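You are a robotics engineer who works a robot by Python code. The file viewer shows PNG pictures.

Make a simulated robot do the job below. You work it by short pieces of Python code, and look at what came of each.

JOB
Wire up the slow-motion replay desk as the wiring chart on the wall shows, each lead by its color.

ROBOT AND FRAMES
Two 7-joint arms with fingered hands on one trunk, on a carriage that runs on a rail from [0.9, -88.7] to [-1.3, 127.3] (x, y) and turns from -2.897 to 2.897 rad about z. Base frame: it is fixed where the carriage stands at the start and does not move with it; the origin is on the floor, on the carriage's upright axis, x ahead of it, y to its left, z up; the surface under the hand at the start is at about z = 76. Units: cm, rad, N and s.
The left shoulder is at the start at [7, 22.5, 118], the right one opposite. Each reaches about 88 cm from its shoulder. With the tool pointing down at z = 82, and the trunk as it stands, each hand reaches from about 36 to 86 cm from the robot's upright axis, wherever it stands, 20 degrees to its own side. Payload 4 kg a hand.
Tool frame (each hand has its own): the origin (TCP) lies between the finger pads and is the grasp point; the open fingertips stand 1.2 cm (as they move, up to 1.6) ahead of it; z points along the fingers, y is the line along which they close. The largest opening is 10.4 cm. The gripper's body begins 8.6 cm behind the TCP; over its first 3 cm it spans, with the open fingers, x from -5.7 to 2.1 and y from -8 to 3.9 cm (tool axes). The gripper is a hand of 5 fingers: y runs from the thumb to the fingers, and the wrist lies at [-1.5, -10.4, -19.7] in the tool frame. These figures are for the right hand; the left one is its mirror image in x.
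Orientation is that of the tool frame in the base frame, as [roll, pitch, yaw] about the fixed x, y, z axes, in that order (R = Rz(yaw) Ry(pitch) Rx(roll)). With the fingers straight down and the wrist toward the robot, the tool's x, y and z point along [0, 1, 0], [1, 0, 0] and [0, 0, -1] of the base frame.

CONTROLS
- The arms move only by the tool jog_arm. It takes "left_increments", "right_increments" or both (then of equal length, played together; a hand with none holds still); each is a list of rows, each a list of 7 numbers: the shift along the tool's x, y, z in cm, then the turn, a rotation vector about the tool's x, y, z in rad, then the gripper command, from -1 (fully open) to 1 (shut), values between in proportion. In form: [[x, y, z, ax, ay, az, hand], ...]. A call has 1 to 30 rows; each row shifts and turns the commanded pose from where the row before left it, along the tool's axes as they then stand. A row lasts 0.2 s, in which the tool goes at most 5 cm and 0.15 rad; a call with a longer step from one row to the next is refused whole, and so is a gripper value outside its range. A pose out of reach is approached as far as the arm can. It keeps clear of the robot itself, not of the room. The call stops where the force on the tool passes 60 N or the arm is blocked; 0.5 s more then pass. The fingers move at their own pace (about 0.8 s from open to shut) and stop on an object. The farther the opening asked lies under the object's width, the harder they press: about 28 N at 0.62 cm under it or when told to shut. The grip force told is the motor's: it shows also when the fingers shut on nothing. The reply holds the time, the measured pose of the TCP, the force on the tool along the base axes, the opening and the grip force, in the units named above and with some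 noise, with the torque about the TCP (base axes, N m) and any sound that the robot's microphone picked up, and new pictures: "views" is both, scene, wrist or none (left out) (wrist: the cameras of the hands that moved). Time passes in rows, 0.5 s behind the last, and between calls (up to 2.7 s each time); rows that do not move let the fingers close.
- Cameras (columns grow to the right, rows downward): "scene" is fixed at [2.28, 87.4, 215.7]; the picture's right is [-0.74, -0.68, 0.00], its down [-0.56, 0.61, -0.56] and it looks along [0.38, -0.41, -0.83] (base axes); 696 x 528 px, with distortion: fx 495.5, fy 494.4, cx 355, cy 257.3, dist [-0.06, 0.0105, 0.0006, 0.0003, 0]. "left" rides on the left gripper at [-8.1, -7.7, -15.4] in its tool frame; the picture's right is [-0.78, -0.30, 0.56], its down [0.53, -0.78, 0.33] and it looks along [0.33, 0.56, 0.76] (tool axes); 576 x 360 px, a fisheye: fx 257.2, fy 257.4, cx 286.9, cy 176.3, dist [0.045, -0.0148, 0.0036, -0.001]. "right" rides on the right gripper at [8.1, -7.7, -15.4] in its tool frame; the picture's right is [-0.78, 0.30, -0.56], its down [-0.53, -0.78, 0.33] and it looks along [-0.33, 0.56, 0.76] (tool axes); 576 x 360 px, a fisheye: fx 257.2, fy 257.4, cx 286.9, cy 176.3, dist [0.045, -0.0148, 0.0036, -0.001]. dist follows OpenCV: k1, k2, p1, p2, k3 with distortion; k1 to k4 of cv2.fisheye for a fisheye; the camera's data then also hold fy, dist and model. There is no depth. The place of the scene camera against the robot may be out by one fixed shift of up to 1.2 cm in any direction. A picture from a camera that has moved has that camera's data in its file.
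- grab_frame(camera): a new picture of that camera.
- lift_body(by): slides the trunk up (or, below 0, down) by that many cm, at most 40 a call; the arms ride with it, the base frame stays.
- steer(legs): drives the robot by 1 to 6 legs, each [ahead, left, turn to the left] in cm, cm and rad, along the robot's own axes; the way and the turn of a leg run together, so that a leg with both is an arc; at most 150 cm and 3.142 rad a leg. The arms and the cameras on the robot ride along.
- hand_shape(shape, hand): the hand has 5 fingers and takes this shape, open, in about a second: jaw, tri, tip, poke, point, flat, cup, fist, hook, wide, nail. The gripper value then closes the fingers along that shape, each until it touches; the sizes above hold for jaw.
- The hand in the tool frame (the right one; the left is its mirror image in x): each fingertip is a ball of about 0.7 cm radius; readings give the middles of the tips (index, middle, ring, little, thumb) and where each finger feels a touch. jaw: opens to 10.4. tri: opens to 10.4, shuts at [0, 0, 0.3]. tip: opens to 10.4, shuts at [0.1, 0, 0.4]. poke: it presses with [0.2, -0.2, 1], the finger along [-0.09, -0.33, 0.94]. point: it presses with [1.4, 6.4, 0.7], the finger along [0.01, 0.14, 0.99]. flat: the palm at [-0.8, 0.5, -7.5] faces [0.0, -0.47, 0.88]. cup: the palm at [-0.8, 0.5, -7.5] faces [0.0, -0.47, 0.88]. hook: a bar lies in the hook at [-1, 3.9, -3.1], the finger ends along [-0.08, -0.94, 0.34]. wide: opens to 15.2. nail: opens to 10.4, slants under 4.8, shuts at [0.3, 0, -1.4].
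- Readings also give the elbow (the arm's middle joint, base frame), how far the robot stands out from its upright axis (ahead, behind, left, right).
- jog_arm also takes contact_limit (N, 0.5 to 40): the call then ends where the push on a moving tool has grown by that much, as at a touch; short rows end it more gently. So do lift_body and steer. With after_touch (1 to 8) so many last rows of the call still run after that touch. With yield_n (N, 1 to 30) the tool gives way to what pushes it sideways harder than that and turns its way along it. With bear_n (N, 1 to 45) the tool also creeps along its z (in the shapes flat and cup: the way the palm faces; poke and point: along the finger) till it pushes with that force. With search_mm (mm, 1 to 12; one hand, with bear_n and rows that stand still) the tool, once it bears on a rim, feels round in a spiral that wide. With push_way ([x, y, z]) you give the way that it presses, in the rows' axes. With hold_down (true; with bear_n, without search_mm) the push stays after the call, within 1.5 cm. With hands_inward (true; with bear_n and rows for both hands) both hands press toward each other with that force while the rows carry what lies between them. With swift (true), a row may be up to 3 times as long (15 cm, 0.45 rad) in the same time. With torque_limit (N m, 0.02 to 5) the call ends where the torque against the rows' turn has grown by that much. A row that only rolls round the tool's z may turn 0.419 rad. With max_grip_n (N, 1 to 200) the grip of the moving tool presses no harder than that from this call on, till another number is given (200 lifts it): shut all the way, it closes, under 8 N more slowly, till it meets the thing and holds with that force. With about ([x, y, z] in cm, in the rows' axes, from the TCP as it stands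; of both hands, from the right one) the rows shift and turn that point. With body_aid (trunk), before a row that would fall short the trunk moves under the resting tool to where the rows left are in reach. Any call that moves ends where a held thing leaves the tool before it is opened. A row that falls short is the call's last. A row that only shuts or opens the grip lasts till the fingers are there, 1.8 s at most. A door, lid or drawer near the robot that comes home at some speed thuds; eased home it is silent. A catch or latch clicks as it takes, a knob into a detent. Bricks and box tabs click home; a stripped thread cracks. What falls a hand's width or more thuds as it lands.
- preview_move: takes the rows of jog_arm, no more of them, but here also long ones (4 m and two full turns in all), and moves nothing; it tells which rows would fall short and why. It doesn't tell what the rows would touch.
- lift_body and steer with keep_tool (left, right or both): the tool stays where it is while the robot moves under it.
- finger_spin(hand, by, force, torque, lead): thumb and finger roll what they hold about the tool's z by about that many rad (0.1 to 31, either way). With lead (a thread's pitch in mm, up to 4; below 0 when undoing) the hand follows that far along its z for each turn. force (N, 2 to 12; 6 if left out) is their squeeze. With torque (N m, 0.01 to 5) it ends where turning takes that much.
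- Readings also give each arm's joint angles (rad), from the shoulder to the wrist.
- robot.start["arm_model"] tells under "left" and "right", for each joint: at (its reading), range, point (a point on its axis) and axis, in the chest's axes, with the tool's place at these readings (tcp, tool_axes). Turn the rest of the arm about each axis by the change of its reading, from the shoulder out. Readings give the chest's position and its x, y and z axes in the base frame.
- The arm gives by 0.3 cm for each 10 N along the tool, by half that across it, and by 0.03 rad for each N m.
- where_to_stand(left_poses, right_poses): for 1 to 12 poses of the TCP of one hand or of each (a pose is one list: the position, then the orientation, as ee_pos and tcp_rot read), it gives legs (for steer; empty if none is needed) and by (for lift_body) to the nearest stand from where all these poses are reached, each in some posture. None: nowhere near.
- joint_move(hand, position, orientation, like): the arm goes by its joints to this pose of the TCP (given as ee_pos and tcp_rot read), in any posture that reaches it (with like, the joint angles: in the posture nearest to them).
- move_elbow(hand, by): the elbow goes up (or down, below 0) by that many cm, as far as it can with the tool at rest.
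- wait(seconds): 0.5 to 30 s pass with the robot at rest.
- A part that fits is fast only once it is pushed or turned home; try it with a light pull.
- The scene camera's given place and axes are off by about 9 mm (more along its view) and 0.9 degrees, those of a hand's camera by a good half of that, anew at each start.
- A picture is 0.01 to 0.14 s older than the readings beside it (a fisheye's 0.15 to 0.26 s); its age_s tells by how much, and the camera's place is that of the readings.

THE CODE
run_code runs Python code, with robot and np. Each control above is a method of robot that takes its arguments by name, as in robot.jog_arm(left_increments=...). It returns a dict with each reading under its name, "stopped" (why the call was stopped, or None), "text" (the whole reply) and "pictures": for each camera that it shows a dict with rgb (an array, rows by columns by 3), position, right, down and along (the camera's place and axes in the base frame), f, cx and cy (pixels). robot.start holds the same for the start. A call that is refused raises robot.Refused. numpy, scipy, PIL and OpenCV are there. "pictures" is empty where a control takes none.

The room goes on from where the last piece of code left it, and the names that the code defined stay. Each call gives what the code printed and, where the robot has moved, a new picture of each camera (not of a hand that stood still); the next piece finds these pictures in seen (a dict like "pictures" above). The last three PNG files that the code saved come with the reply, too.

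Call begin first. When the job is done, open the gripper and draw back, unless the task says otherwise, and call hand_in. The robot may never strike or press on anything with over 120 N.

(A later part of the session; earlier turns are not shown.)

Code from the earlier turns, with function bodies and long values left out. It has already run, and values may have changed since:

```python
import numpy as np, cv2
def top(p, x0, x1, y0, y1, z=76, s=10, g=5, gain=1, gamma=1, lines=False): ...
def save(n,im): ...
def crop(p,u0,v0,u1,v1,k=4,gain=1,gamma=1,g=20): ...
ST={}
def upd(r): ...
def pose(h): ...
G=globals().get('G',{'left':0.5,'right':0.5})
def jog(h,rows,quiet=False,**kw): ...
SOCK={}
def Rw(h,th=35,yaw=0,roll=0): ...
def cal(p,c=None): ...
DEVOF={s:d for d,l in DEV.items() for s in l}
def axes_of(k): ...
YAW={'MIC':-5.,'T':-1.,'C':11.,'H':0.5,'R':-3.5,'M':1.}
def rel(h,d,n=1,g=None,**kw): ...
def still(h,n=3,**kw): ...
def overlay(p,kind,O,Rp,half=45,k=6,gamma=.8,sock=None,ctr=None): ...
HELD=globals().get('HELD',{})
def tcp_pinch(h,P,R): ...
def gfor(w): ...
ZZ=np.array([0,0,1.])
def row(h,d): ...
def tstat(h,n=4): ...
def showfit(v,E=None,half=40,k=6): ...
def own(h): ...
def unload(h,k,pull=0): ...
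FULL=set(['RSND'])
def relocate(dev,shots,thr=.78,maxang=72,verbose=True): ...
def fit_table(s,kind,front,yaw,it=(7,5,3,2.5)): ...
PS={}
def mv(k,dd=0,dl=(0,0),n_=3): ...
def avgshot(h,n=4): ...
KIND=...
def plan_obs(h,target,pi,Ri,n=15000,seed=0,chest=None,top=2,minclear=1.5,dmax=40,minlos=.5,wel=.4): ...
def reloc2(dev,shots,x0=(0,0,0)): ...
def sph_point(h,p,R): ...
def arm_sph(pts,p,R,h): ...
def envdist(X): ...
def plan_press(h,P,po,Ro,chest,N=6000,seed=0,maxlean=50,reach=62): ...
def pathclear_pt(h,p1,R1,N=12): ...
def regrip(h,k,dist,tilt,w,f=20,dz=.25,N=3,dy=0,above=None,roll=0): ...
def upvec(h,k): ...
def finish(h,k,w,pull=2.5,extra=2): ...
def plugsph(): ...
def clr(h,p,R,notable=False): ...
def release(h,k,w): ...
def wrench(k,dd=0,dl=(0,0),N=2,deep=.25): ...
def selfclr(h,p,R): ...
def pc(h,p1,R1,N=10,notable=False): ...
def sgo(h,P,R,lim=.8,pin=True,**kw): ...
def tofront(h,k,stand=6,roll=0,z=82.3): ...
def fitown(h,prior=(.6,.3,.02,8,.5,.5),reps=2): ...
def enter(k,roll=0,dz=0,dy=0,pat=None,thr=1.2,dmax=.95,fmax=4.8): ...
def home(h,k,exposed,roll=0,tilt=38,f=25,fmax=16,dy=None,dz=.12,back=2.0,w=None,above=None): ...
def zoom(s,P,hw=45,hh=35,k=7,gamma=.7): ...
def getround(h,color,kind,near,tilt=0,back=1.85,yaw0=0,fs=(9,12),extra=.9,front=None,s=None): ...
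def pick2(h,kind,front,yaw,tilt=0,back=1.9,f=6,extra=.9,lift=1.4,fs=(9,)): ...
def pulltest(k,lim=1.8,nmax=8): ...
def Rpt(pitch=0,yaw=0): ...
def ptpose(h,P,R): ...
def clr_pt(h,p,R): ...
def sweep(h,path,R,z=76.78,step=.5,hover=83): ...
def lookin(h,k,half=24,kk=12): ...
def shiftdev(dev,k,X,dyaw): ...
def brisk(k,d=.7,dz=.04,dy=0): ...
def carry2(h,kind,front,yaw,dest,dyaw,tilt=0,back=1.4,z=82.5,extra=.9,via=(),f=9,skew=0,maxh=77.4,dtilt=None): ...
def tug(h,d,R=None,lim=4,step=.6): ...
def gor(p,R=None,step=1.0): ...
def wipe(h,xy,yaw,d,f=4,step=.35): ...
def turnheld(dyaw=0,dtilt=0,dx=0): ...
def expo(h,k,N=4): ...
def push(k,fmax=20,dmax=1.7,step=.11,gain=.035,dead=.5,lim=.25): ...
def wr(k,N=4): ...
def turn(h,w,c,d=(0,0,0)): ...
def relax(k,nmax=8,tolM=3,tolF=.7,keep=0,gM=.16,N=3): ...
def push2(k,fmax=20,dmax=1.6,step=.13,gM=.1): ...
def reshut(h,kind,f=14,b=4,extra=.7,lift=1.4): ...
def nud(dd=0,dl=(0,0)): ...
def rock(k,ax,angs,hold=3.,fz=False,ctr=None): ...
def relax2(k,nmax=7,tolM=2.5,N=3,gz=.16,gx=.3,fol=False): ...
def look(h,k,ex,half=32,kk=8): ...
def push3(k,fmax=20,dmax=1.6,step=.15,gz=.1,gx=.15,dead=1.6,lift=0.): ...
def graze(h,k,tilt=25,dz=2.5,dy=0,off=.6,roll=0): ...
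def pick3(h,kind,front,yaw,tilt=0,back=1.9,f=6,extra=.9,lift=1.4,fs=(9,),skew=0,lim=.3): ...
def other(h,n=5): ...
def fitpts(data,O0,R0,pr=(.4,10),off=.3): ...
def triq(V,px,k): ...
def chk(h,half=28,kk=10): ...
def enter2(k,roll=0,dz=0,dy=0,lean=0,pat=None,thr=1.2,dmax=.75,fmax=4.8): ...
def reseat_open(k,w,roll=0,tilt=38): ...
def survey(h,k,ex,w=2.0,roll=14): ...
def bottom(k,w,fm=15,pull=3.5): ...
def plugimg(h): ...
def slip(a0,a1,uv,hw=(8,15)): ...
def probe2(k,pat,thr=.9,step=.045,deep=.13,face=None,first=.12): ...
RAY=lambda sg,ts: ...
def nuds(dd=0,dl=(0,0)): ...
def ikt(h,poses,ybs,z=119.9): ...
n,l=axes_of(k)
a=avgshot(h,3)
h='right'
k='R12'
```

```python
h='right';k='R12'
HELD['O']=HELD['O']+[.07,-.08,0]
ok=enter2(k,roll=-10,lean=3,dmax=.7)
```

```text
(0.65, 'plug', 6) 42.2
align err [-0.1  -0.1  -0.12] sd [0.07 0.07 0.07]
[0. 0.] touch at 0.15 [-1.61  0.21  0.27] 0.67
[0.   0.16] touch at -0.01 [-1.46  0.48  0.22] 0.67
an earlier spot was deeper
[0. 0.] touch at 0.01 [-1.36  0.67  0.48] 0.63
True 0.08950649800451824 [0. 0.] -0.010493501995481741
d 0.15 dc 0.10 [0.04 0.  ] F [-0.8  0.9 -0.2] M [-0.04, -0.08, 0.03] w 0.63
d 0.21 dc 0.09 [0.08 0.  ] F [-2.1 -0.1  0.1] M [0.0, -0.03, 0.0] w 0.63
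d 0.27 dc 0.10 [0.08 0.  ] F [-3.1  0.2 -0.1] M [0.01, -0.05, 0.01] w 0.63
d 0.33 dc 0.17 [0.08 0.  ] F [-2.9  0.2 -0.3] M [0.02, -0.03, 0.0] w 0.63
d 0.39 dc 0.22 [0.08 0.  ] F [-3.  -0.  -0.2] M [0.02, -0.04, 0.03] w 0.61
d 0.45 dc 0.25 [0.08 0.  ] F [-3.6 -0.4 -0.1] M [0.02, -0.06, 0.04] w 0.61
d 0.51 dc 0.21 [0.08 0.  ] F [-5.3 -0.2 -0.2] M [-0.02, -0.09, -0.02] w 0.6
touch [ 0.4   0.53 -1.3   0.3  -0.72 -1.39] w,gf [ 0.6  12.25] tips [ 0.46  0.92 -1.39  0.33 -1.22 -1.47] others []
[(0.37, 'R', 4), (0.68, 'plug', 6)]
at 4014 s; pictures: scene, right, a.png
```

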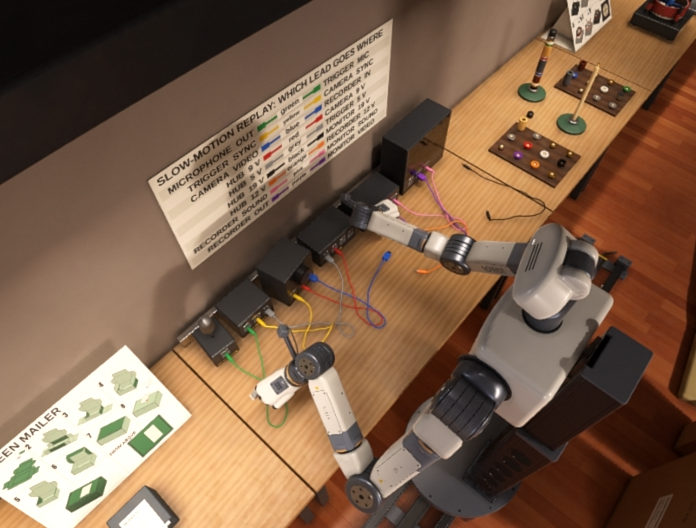

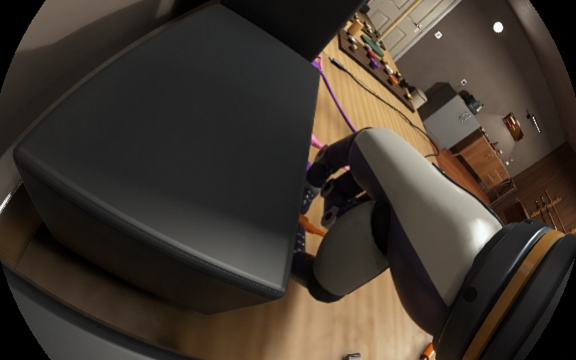

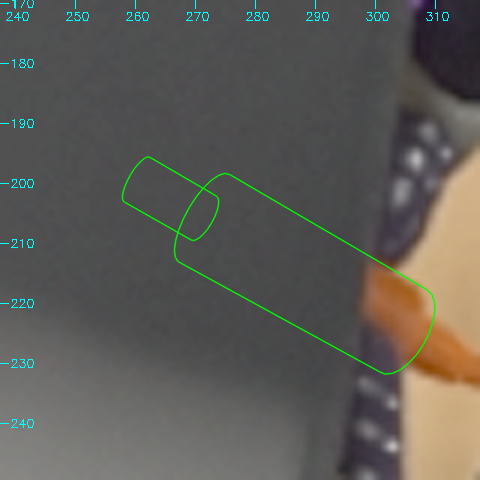

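```python
h='right';k='R12';n,l=axes_of(k)
nud(-.12)
res=plan_obs('left',SOCK[k]-n*.6,*pose('right'))
```

```text
d 0.39 dc 0.23 [0.08 0.  ] F [-2.9 -0.   0.2] M [-0.02, -0.07, 0.04] w 0.65
phi 50 el 14 d 33 los 0.5 az -19 e -18 roll 48 [65.6  22.45 79.65] elbow [30.94 59.34 97.54]
phi 50 el 15 d 33 los 0.5 az -9 e 13 roll 50 [66.84 25.61 90.59] elbow [26.3  60.58 93.68]
at 4015 s; pictures: scene
```

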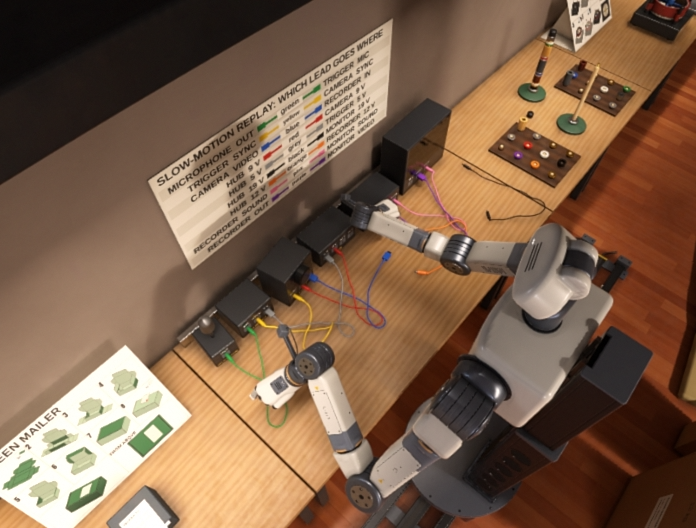

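```python
rock(k,'yaw',[2,0,-2,-4,-2,0],hold=3.2);rock(k,'pitch',[-2,0,2,0],hold=3.2);print(clr(h,*pose(h)))
```

```text
yaw 2 d 0.40 dc 0.31 [0.08 0.  ] [-1.6 -0.4 -0.1] [0.01, -0.02, 0.02]
yaw 0 d 0.46 dc 0.33 [0.08 0.  ] [-2.5 -0.  -0.7] [0.0, -0.02, 0.04]
yaw -2 d 0.49 dc 0.34 [0.08 0.  ] [-2.7  0.4 -0.3] [0.04, -0.04, 0.04]
yaw -4 d 0.51 dc 0.30 [0.08 0.  ] [-3.9 -0.5 -0.1] [0.02, -0.02, 0.04]
yaw -2 d 0.48 dc 0.31 [0.08 0.  ] [-3.2  0.5  0.1] [-0.01, -0.06, -0.02]
yaw 0 d 0.48 dc 0.29 [0.1 0. ] [-3.6  0.  -0.2] [0.02, -0.03, 0.0]
pitch -2 d 0.47 dc 0.37 [0.1 0. ] [-1.8  0.   0.1] [0.04, -0.03, 0.03]
pitch 0 d 0.53 dc 0.41 [0.1 0. ] [-2.1  1.  -0.6] [-0.02, -0.02, 0.07]
pitch 2 d 0.57 dc 0.36 [0.14 0.  ] [-3.7  0.9  0.1] [-0.01, -0.03, 0.01]
pitch 0 d 0.55 dc 0.52 [0.18 0.  ] [-0.5  0.3  0. ] [-0.01, -0.02, 0.01]
[(0.17, 'R', 4), (0.71, 'plug', 6)]
at 4030 s; pictures: scene
```

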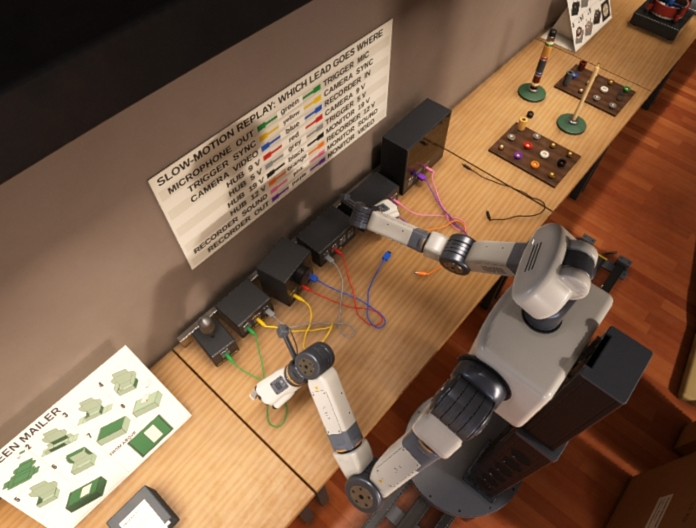

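```python
rock(k,'pitch',[-2,-3,-1,-3,-2],hold=3.5);print(clr(h,*pose(h)));tstat(h,2)
save('a.png',showfit(own(h)))
for i in range(6):
    nud(-.07)
    if PS['F'][0]>2.5: break
```

```text
pitch -2 d 0.63 dc 0.46 [0.18 0.  ] [-3.1  0.3  0.2] [-0.01, -0.03, 0.06]
pitch -3 d 0.65 dc 0.44 [0.18 0.  ] [-3.7  0.2  0.6] [0.03, -0.07, 0.02]
pitch -1 d 0.64 dc 0.47 [0.18 0.  ] [-3.1  0.4 -0.4] [-0.02, -0.09, 0.04]
pitch -3 d 0.65 dc 0.40 [0.18 0.  ] [-4.6 -0.1  0.9] [0.01, -0.05, 0.0]
pitch -2 d 0.61 dc 0.46 [0.18 0.  ] [-2.6 -0.3  0.2] [0.01, -0.04, 0.02]
[(0.31, 'R', 4), (0.73, 'plug', 6)]
touch [ 0.22  0.45 -1.21  0.3  -0.71 -1.35] w,gf [ 0.62 11.8 ] tips [ 0.39  0.88 -1.39  0.24 -1.21 -1.5 ] others []
d 0.54 dc 0.47 [0.18 0.  ] F [-1.3 -0.   0. ] M [-0.03, -0.04, 0.0] w 0.62
d 0.47 dc 0.40 [0.18 0.  ] F [-1.3  0.5  0.2] M [0.02, -0.02, 0.02] w 0.62
d 0.40 dc 0.36 [0.18 0.  ] F [-0.7  0.6  0.7] M [0.02, -0.02, -0.02] w 0.62
d 0.33 dc 0.44 [0.18 0.  ] F [ 2.  -0.5  0.2] M [0.01, 0.03, -0.01] w 0.61
d 0.26 dc 0.41 [0.18 0.  ] F [ 2.7 -0.7 -0.1] M [0.01, 0.1, -0.04] w 0.61
at 4043 s; pictures: scene, a.png
```

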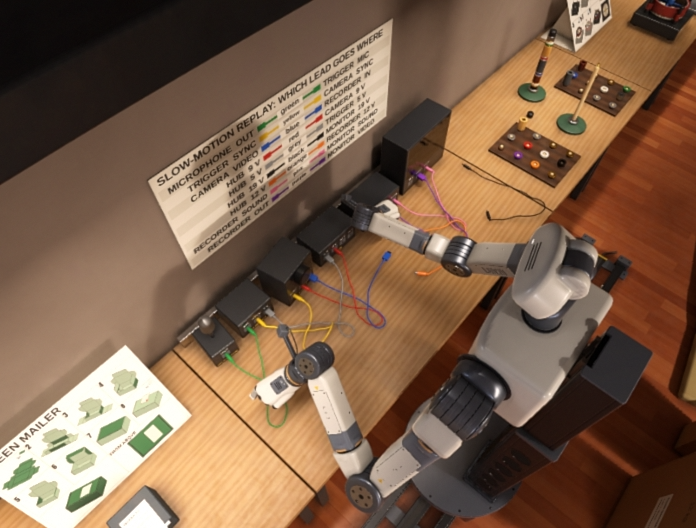

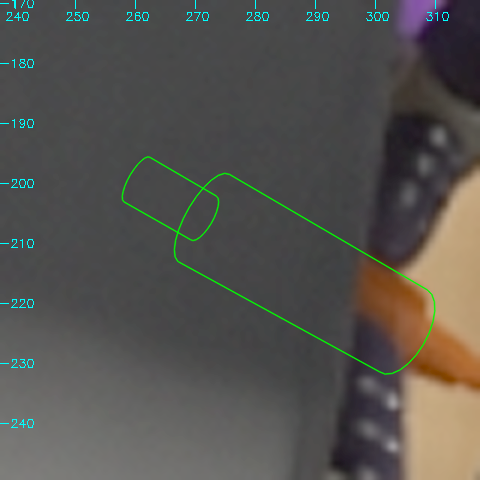

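```python
reseat_open(k,2.0,roll=-14)
save('a.png',np.hstack([look(h,k,.42),overlay(cal(avgshot(h,3)),None,SOCK[k],None,half=32,k=8,gamma=.6,ctr=SOCK[k]-n*1.5)]))
```

```text
d 0.36 dc 0.50 [0.18 0.  ] F [ 2.6 -0.6  0. ] M [0.01, 0.06, -0.01] w 0.61
d 0.46 dc 0.43 [0.18 0.  ] F [-0.5 -1.1 -0. ] M [0.04, 0.0, 0.01] w 0.6
d 0.56 dc 0.41 [0.18 0.  ] F [-2.7 -0.7  0. ] M [0.0, -0.01, 0.0] w 0.6
d 0.66 dc 0.46 [0.18 0.  ] F [-3.6 -0.1 -0.2] M [0.0, -0.05, 0.01] w 0.6
force [ 0.84  0.46 -0.03]
right p=[66.55  1.02 78.63] F=[-0.12  1.8   0.62] w=2.02 gf=0.0 | right_touch: [[0.11, 3.83, -1.54], -, -, -, -]
at 4054 s; pictures: scene, right, a.png
```

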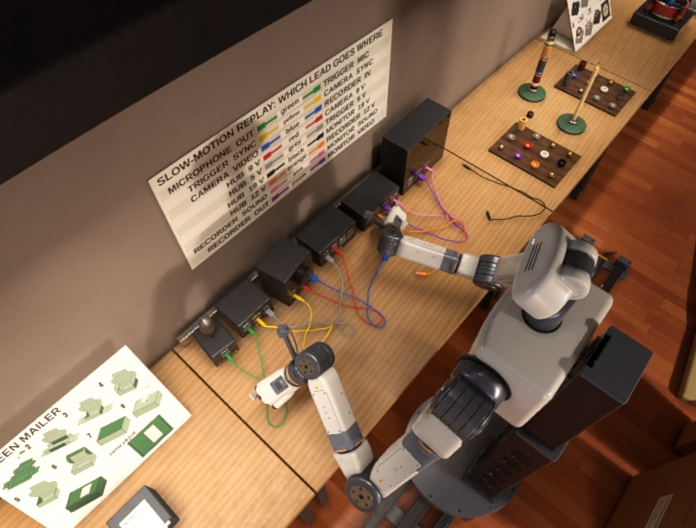

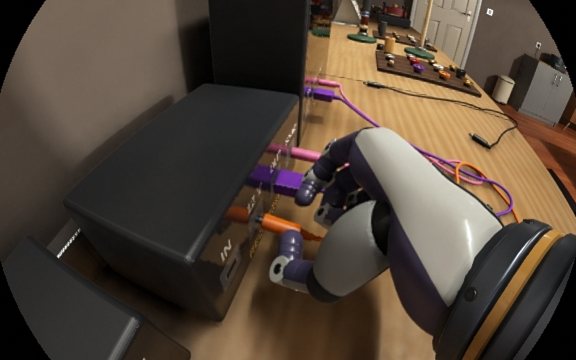

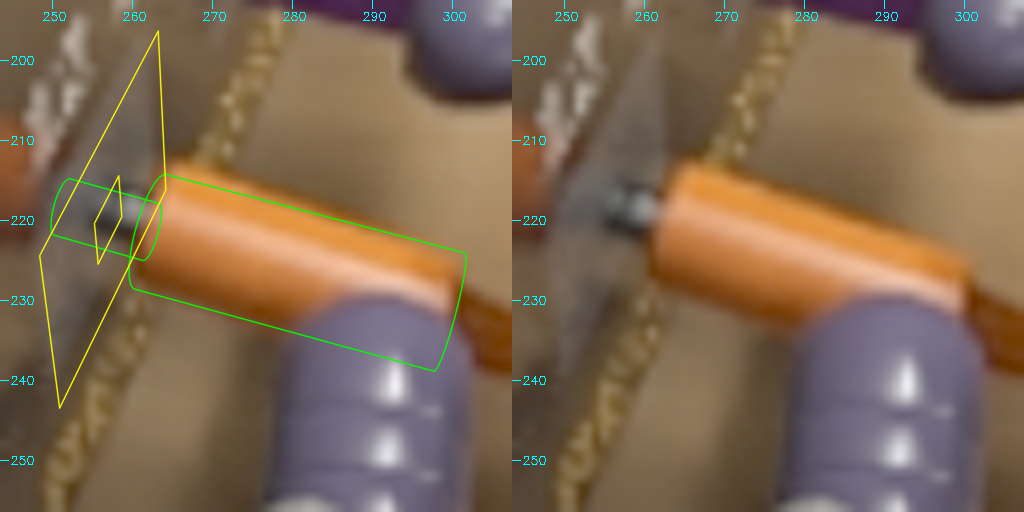

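```python
regrip(h,k,2.62,38,2.0,f=40,dz=-.08,roll=-14);tstat(h,3)
if ST[h+'_grip_force']>20:
    relax2(k,gx=.05);snap=push3(k,fmax=20,gx=0);print(snap)
save('a.png',look(h,k,0))
```

```text
right p=[67.27  0.73 78.53] F=[-0.55 -0.7   0.45] w=0.58 gf=28.6 | right_touch: [[0.44, 0.57, -1.24], -, -, -, [0.3, -0.6, -1.44]]
touch [ 0.48  0.49 -1.21  0.28 -0.62 -1.4 ] w,gf [ 0.57 28.07] tips [ 0.28  0.84 -1.31  0.2  -1.12 -1.65] others []
F [-0.4 -1.  -0. ] M [-0.6  0.9 -4.9] turned [0. 0.]
F [-0.2 -0.  -0.1] M [-0.3  3.   1.2] turned [-0.  -0.8]
d 0.15 [0. 0.] F [-3.3 -0.3  0.7] M [ 2. -1. -3.] w 0.57
d 0.30 [ 0.  -0.3] F [-6.2 -0.9  0. ] M [ 1.  0. -3.] w 0.57
d 0.45 [ 0.  -0.6] F [-7.4 -0.5  0.3] M [ 2.  4. -2.] w 0.57
d 0.60 [ 0.  -0.6] F [-9.9 -0.6 -0.1] M [-1.  1. -0.] w 0.57
d 0.75 [ 0.  -0.6] F [-12.6  -1.3  -0.5] M [-0.  3. -3.] w 0.6
d 0.90 [ 0.  -0.9] F [-13.    0.3   0. ] M [-1.  2.  2.] w 0.61
d 1.05 [ 0.  -0.9] F [-13.3   0.5  -0.4] M [0. 1. 1.] w 0.61
d 1.20 [ 0.  -0.9] F [-9.8  1.7  0.3] M [-2.  2.  5.] w 0.62
d 1.35 [ 0.  -0.5] F [-9.1  1.4 -0.6] M [ 0.  3. -4.] w 0.55
d 1.50 [ 0.  -0.9] F [-12.4   1.3  -0.4] M [-3.  1. -3.] w 0.55
d 1.65 [ 0.  -1.2] F [-13.7   1.2  -0.4] M [-2.  2. -4.] w 0.54
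False
at 4082 s; pictures: scene, right, a.png
```

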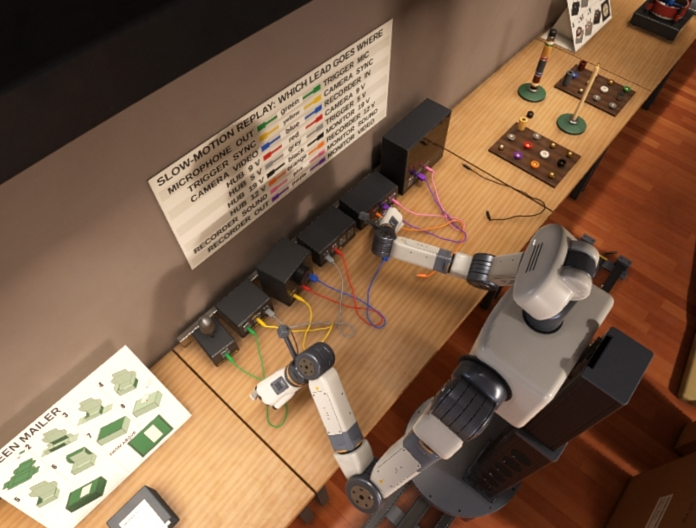

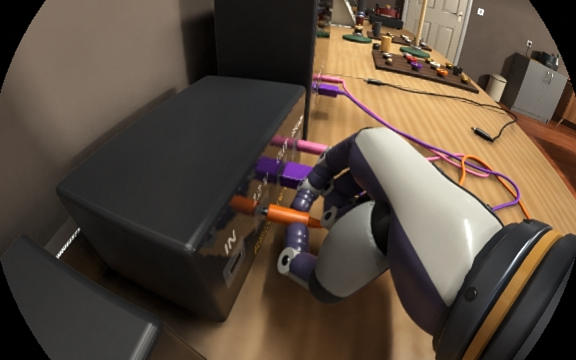

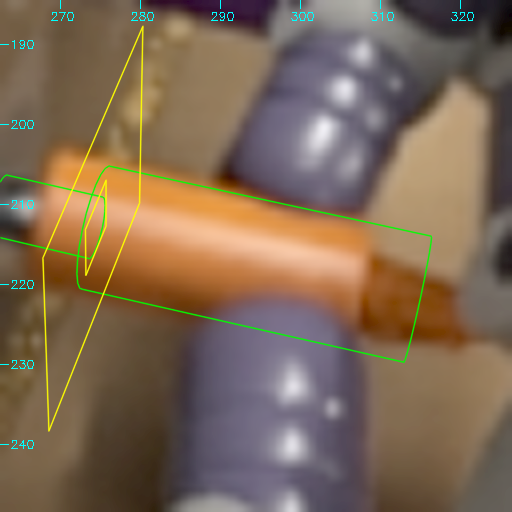

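```python
unload(h,k)
shiftdev('R',k,SOCK[k]+n*.85,0)
def survey2(h,k,ex,w=2.0,roll=-14):
    n,l=axes_of(k);sg=1 if h=='left' else -1;yw=YAW[DEVOF[k]];G[h]=gfor(w);still(h,n=4,quiet=True);U=upvec(h,k)
    jog(h,[row(h,-n*.3+U*.5)]*4,quiet=True,contact_limit=5);V=[]
    for R,P in((Rw(h,30,yw-sg*50,sg*20),SOCK[k]-n*9-l*sg+[0,0,3]),(Rw(h,55,yw-sg*10,sg*45),SOCK[k]-n*6.5+l*sg+[0,0,3]),(Rw(h,38,yw,roll),SOCK[k]-n*3.4+[0,0,2.3])):
        try: sgo(h,P,R,step=2,lim=.4)
        except Exception as e: print(e);continue
        upd(robot.wait(seconds=.5));V.append(avgshot(h,4))
    was=k in FULL;FULL.add(k);relocate(DEVOF[k],V)
    if not was: FULL.discard(k)
    n,l=axes_of(k);Rp=np.array([n,l,ZZ]).T
    save('a.png',np.vstack([np.hstack([overlay(cal(a),kd,SOCK[k]-n*ex,Rp if kd else None,sock=k if kd else None,half=32,k=7,gamma=.6,ctr=SOCK[k]-n*1.6) for a in V]) for kd in(KIND[k],None)]));return V
V=survey2(h,k,.45)
```

```text
force [0.31 0.17 0.29]
R 3 obs, moved [ 0.22  0.17 -0.23] rms 0.52
{'RIN': array([70.35,  5.58, 79.93]), 'R12': array([70.31,  1.18, 79.94]), 'ROUT': array([70.25, -3.24, 79.98]), 'RSND': array([70.22, -7.66, 79.98])} yaw -0.6
at 4095 s; pictures: scene, right, a.png
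```

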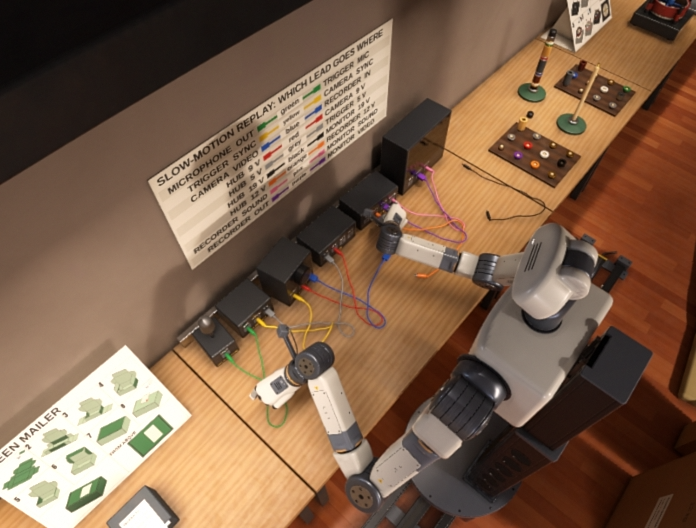

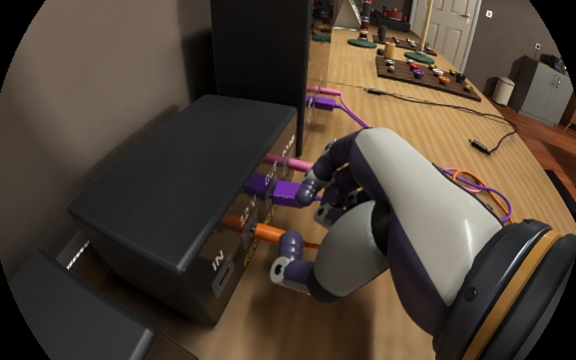

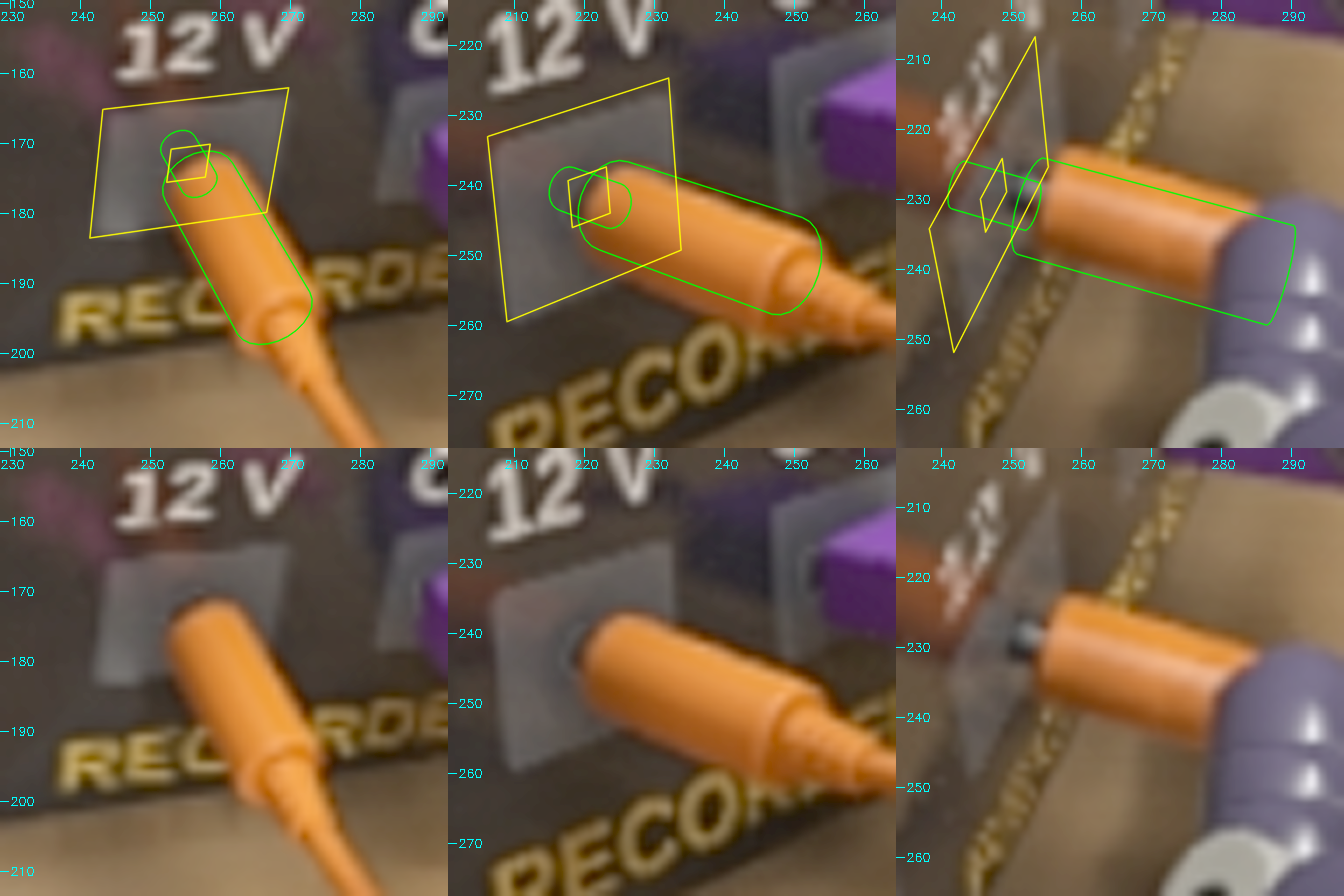

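```python
save('a.png',np.vstack([top(cal(V[0]),66,74,-12,10,z=76,s=50,g=1,gamma=.6),top(cal(V[2]),66,74,-12,10,z=84.3,s=50,g=1,gamma=.5)]))
save('b.png',top(cal(V[2]),66,90,-16,16,z=84.3,s=30,g=2,gamma=.5))
```

```text
at 4095 s; pictures: a.png, b.png
```

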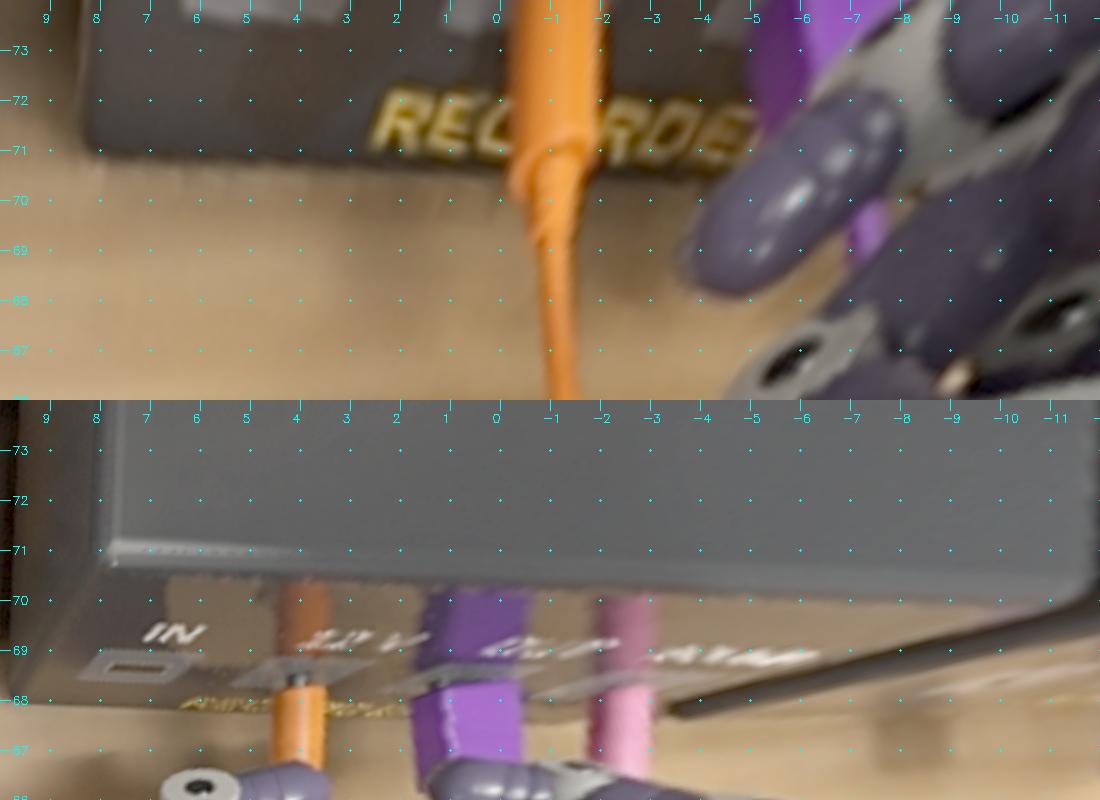

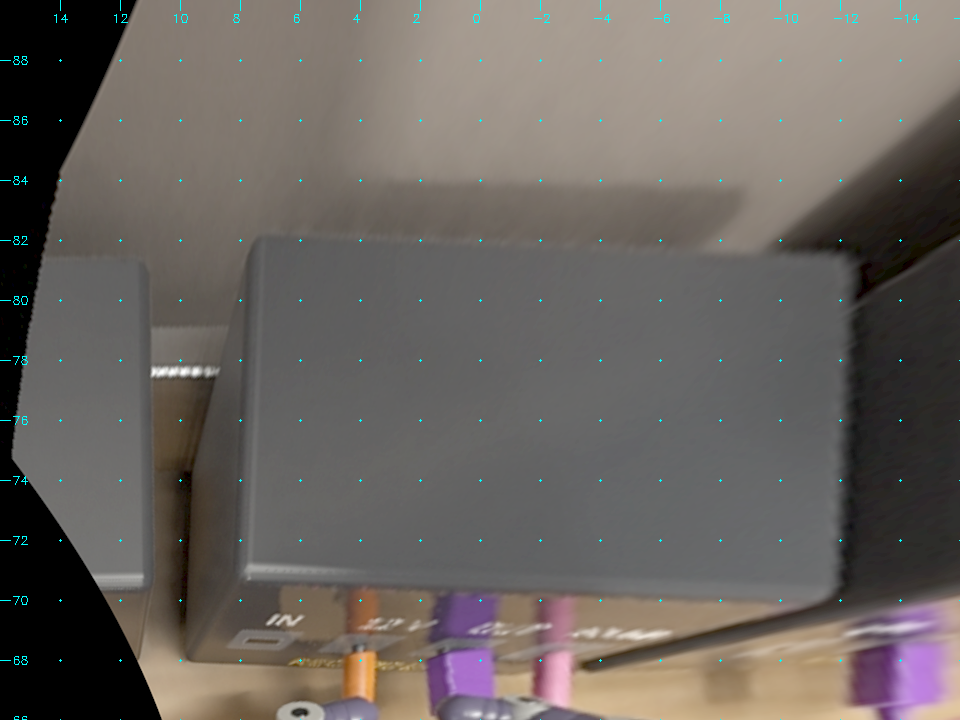

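```python
c=cal(V[2])['position'];print(c)
for xa in(74.3,77.6,79.1):
    print(xa,[round(c[0]+(xa-c[0])*(c[2]-z)/(c[2]-84.3),1) for z in(76,77,78,79,80)])
shiftdev('R','RIN',SOCK['RIN']-[.03,0,0],-2.0);n,l=axes_of(k);Rp=np.array([n,l,ZZ]).T;print(SOCK[k],YAW['R'])
save('a.png',np.vstack([np.hstack([overlay(cal(a),kd,SOCK[k]-n*.45,Rp if kd else None,sock=k if kd else 'RIN',half=32,k=7,gamma=.6,ctr=SOCK[k]-n*1.6 if kd else SOCK['RIN']) for a in V]) for kd in(KIND[k],None)]))
save('b.png',np.hstack([crop(V[2],0,200,120,330,k=5,gamma=.5),crop(V[0],60,40,190,170,k=5,gamma=.5)]))
```

```text
[64.27 12.03 95.74]
74.3 [np.float64(81.6), np.float64(80.7), np.float64(79.8), np.float64(78.9), np.float64(78.1)]
77.6 [np.float64(87.3), np.float64(86.1), np.float64(84.9), np.float64(83.8), np.float64(82.6)]
79.1 [np.float64(89.9), np.float64(88.6), np.float64(87.3), np.float64(86.0), np.float64(84.7)]
[70.12  1.18 79.94] -2.5939271469317218
at 4095 s; pictures: a.png, b.png
```

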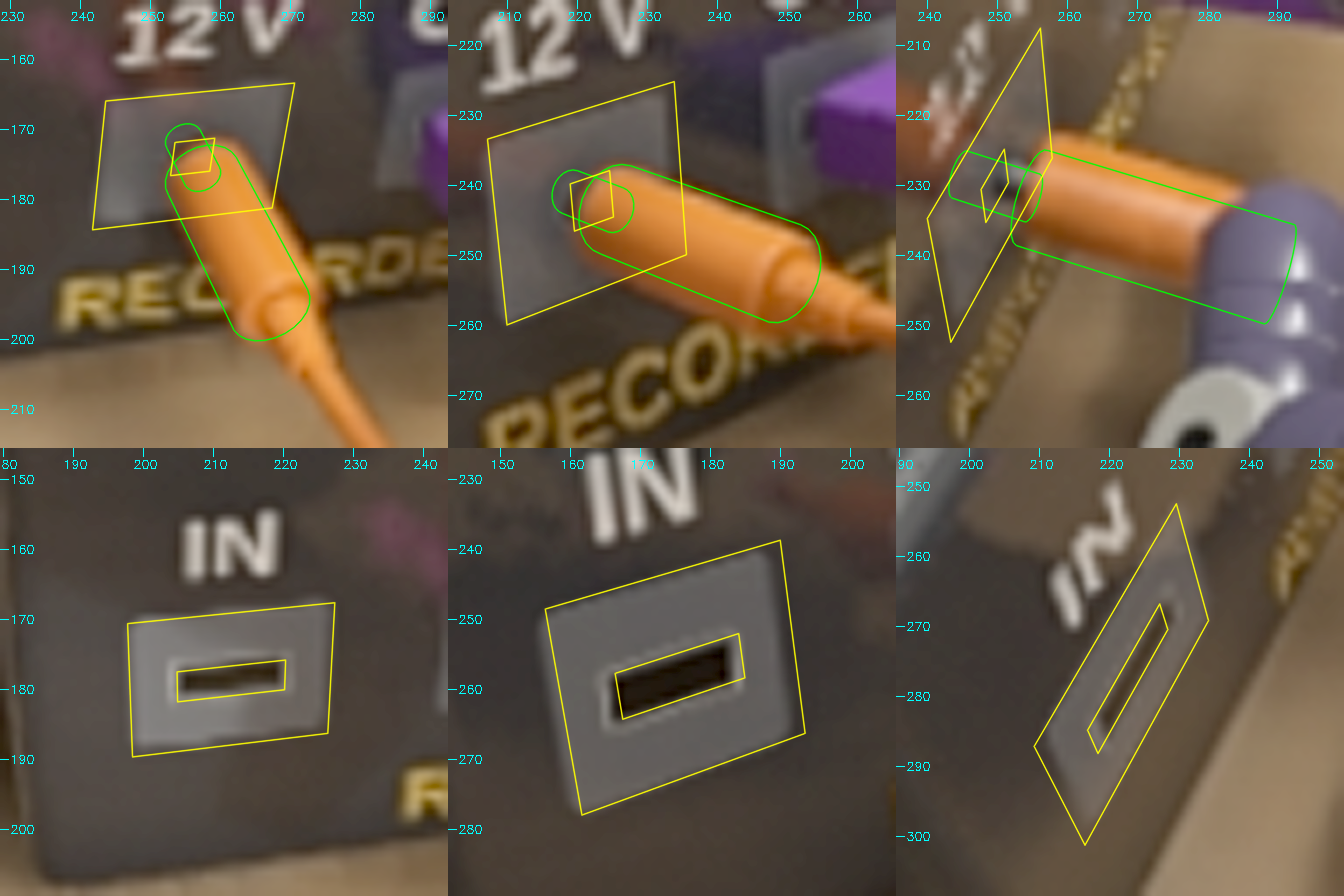

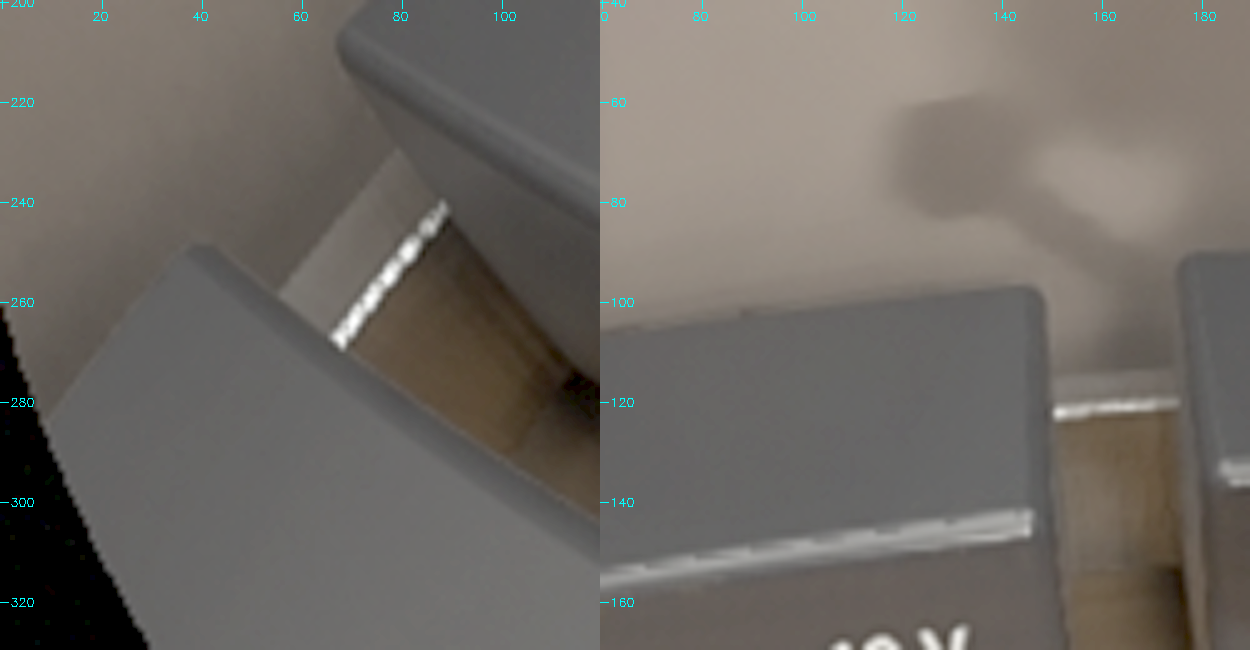

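```python
regrip(h,k,2.62,38,2.0,f=40,dz=-.05,dy=-.05,roll=-14);tstat(h,3)
if ST[h+'_grip_force']>20:
    relax2(k,gx=.05);snap=push3(k,fmax=22,gx=0,dmax=1.4);print(snap)
save('a.png',look(h,k,0))
```

```text
right p=[67.87  0.9  79.34] F=[ 0.6 -0.6 -0.1] w=2.07 gf=0.1 err 0.33 cm 0.005 rad
right p=[68.18  0.89 78.79] F=[-0.53 -0.29  0.55] w=0.42 gf=28.3 | right_touch: [[0.48, 0.41, -1.1], -, -, -, [0.36, -0.71, -1.19]]
touch [ 0.46  0.44 -1.08  0.42 -0.73 -1.2 ] w,gf [ 0.42 28.17] tips [ 0.41  0.81 -1.25  0.22 -1.25 -1.54] others []
F [-0.3  0.1  0.8] M [0.6 1.6 0.6] turned [0. 0.]
d 0.15 [0. 0.] F [-3.4 -0.3  0.8] M [-1. -0. -3.] w 0.42
d 0.30 [ 0.  -0.3] F [-4.3 -0.1  0.5] M [-5. -0. -3.] w 0.42
d 0.45 [ 0.  -0.6] F [-9.8  0.  -0.1] M [ 2.  2. -1.] w 0.42
d 0.60 [ 0.  -0.6] F [-12.2  -0.1  -0.1] M [ 2.  1. -3.] w 0.39
d 0.75 [ 0.  -0.9] F [-12.2  -0.1  -0.4] M [ 1.  2. -0.] w 0.41
d 0.90 [ 0.  -0.9] F [-15.5  -0.    0.2] M [ 0.  1. -3.] w 0.41
d 1.05 [ 0.  -1.1] F [-16.3  -0.3   0. ] M [-0. -1. -3.] w 0.47
d 1.20 [ 0.  -1.5] F [-17.1  -0.2  -0.8] M [ 5.  3. -5.] w 0.51
d 1.35 [ 0. -2.] F [-19.7  -0.3   0.3] M [  5.   3. -10.] w 0.52
d 1.50 [ 0.  -2.9] F [-18.3  -3.2  -0.2] M [ 0.  3. -9.] w 0.46
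False
at 4122 s; pictures: scene, right, a.png
```

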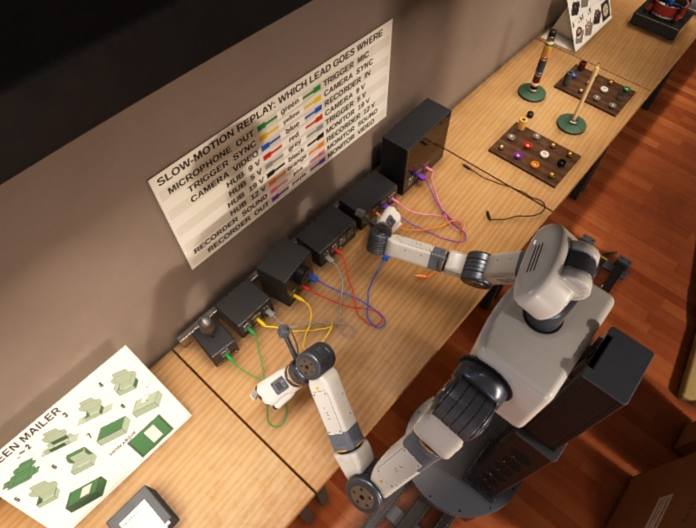

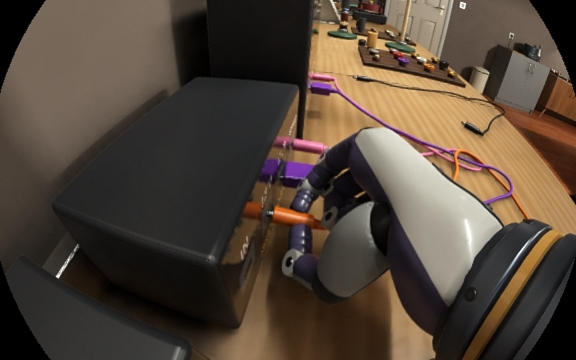

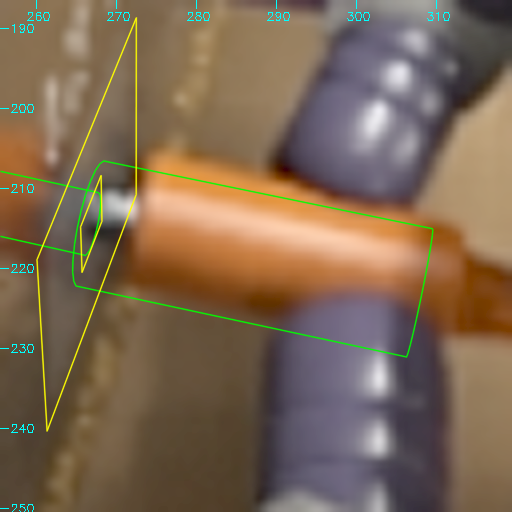

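```python
unload(h,k)
p,R=pose(h);c=R@np.array(ST[h+'_fingertips'])[[0,4]].mean(0)
for i in range(2): turn(h,ZZ*1.8,c)
F,M,c=wr(k,3);print(F,M);tstat(h,2)
PS.update(d=0,lat=np.zeros(2),snap=False)
def wig(k,offs,hold=11,gain=.035):
    h=HELD['h'];n,l=axes_of(k);F=PS['F']
    for o in offs:
        o=np.array(o,float);dd=float(np.clip((hold+F[0])*gain,-.1,.16));F=mv(k,dd,o-PS['lat'],3)
        print(o,'d %.2f dc %.2f'%(PS['d'],PS['d']+F[0]/22),F.round(1),'w',ST[h+'_gripper_width'],'SNAP' if PS['snap'] else '')
        if PS['snap']: break
mv(k,0)
wig(k,[(0,0),(0,0),(0,0),(0,0),(0,.07),(0,.14),(0,.21),(0,.28),(0,.18),(0,.08),(0,-.02),(0,-.1),(0,-.18),(0,-.05),(0,.05)])
save('a.png',look(h,k,0))
```

```text
force [ 1.5  -0.59  0.12]
[ 2.22 -1.83  0.94] [ 0.52  1.43 -8.45]
touch [ 0.4   0.51 -1.06  0.09 -0.68 -1.27] w,gf [ 0.33 27.85] tips [ 0.34  0.8  -1.33 -0.07 -1.13 -1.64] others []
[0. 0.] d 0.16 dc 0.10 [-1.3 -2.8  0.9] w 0.31 
[0. 0.] d 0.32 dc 0.10 [-4.8 -2.8  1.6] w 0.31 
[0. 0.] d 0.48 dc 0.12 [-7.9 -2.2  1.5] w 0.32 
[0. 0.] d 0.59 dc 0.20 [-8.5 -3.   1.4] w 0.31 
[0.   0.07] d 0.68 dc 0.29 [-8.4 -3.3  0.8] w 0.31 
[0.   0.14] d 0.77 dc 0.27 [-11.   -3.3   0.3] w 0.31 
[0.   0.21] d 0.77 dc 0.25 [-11.5  -2.8   0.8] w 0.31 
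[0.   0.28] d 0.75 dc 0.29 [-10.2  -3.9  -0.6] w 0.31 
[0.   0.18] d 0.78 dc 0.24 [-11.9  -2.9   1.6] w 0.31 
[0.   0.08] d 0.75 dc 0.20 [-12.   -3.2   1. ] w 0.32 
[ 0.   -0.02] d 0.71 dc 0.25 [-10.2  -3.5   2.7] w 0.33 
[ 0.  -0.1] d 0.74 dc 0.19 [-12.1  -2.9   3.7] w 0.34 
[ 0.   -0.18] d 0.70 dc 0.21 [-10.9  -3.3   5.1] w 0.41 
[ 0.   -0.05] d 0.71 dc 0.16 [-11.9  -2.8   2.6] w 0.39 
[0.   0.05] d 0.67 dc 0.17 [-11.1  -3.3   2. ] w 0.39
at 4146 s; pictures: scene, right, a.png
```

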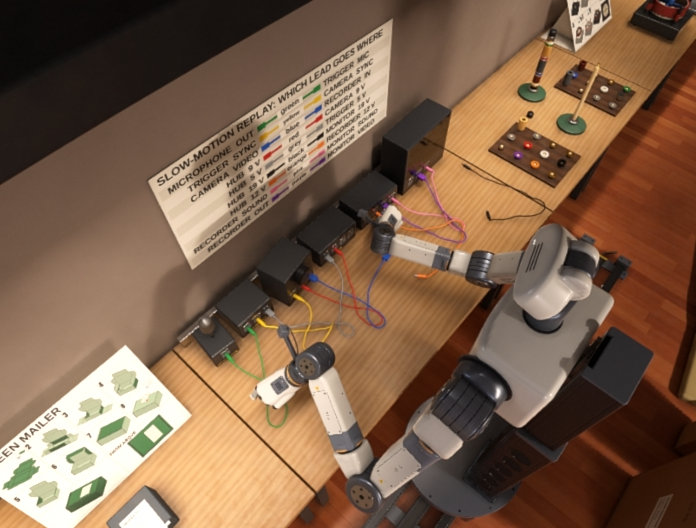

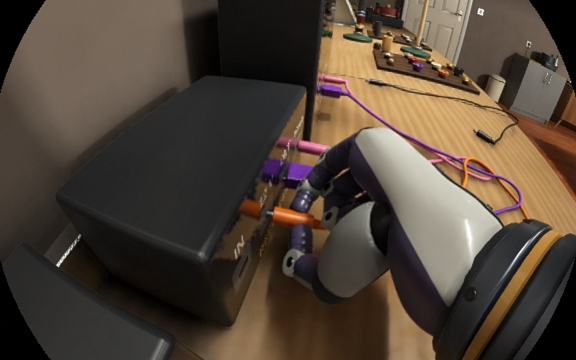

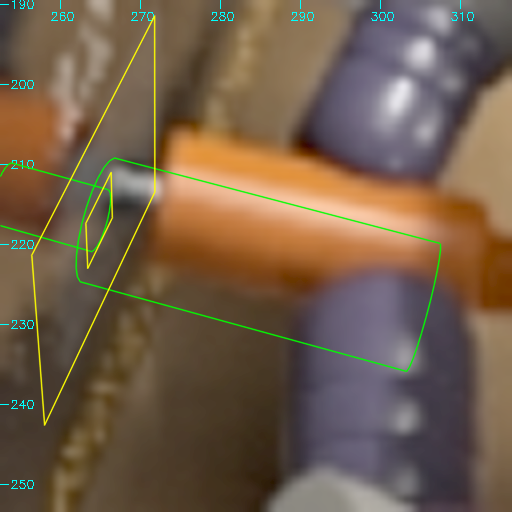

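```python
unload(h,k)
V=survey2(h,k,.45)
save('b.png',np.vstack([top(cal(V[0]),66,74,-12,10,z=76,s=50,g=1,gamma=.6),top(cal(V[2]),66,74,-12,10,z=84.3,s=50,g=1,gamma=.5)]))
```

```text
force [-0.7  -0.22 -0.02]
right p=[61.72  2.4  81.51] F=[0.6 0.  0.1] w=2.02 gf=0.1 err 0.31 cm 0.002 rad
R 3 obs, moved [ 0.05 -0.31 -0.07] rms 0.34
{'RIN': array([70.38,  5.27, 79.93]), 'R12': array([70.18,  0.87, 79.94]), 'ROUT': array([69.96, -3.54, 79.98]), 'RSND': array([69.77, -7.96, 79.98])} yaw -2.7
at 4160 s; pictures: scene, right, a.png, b.png
```

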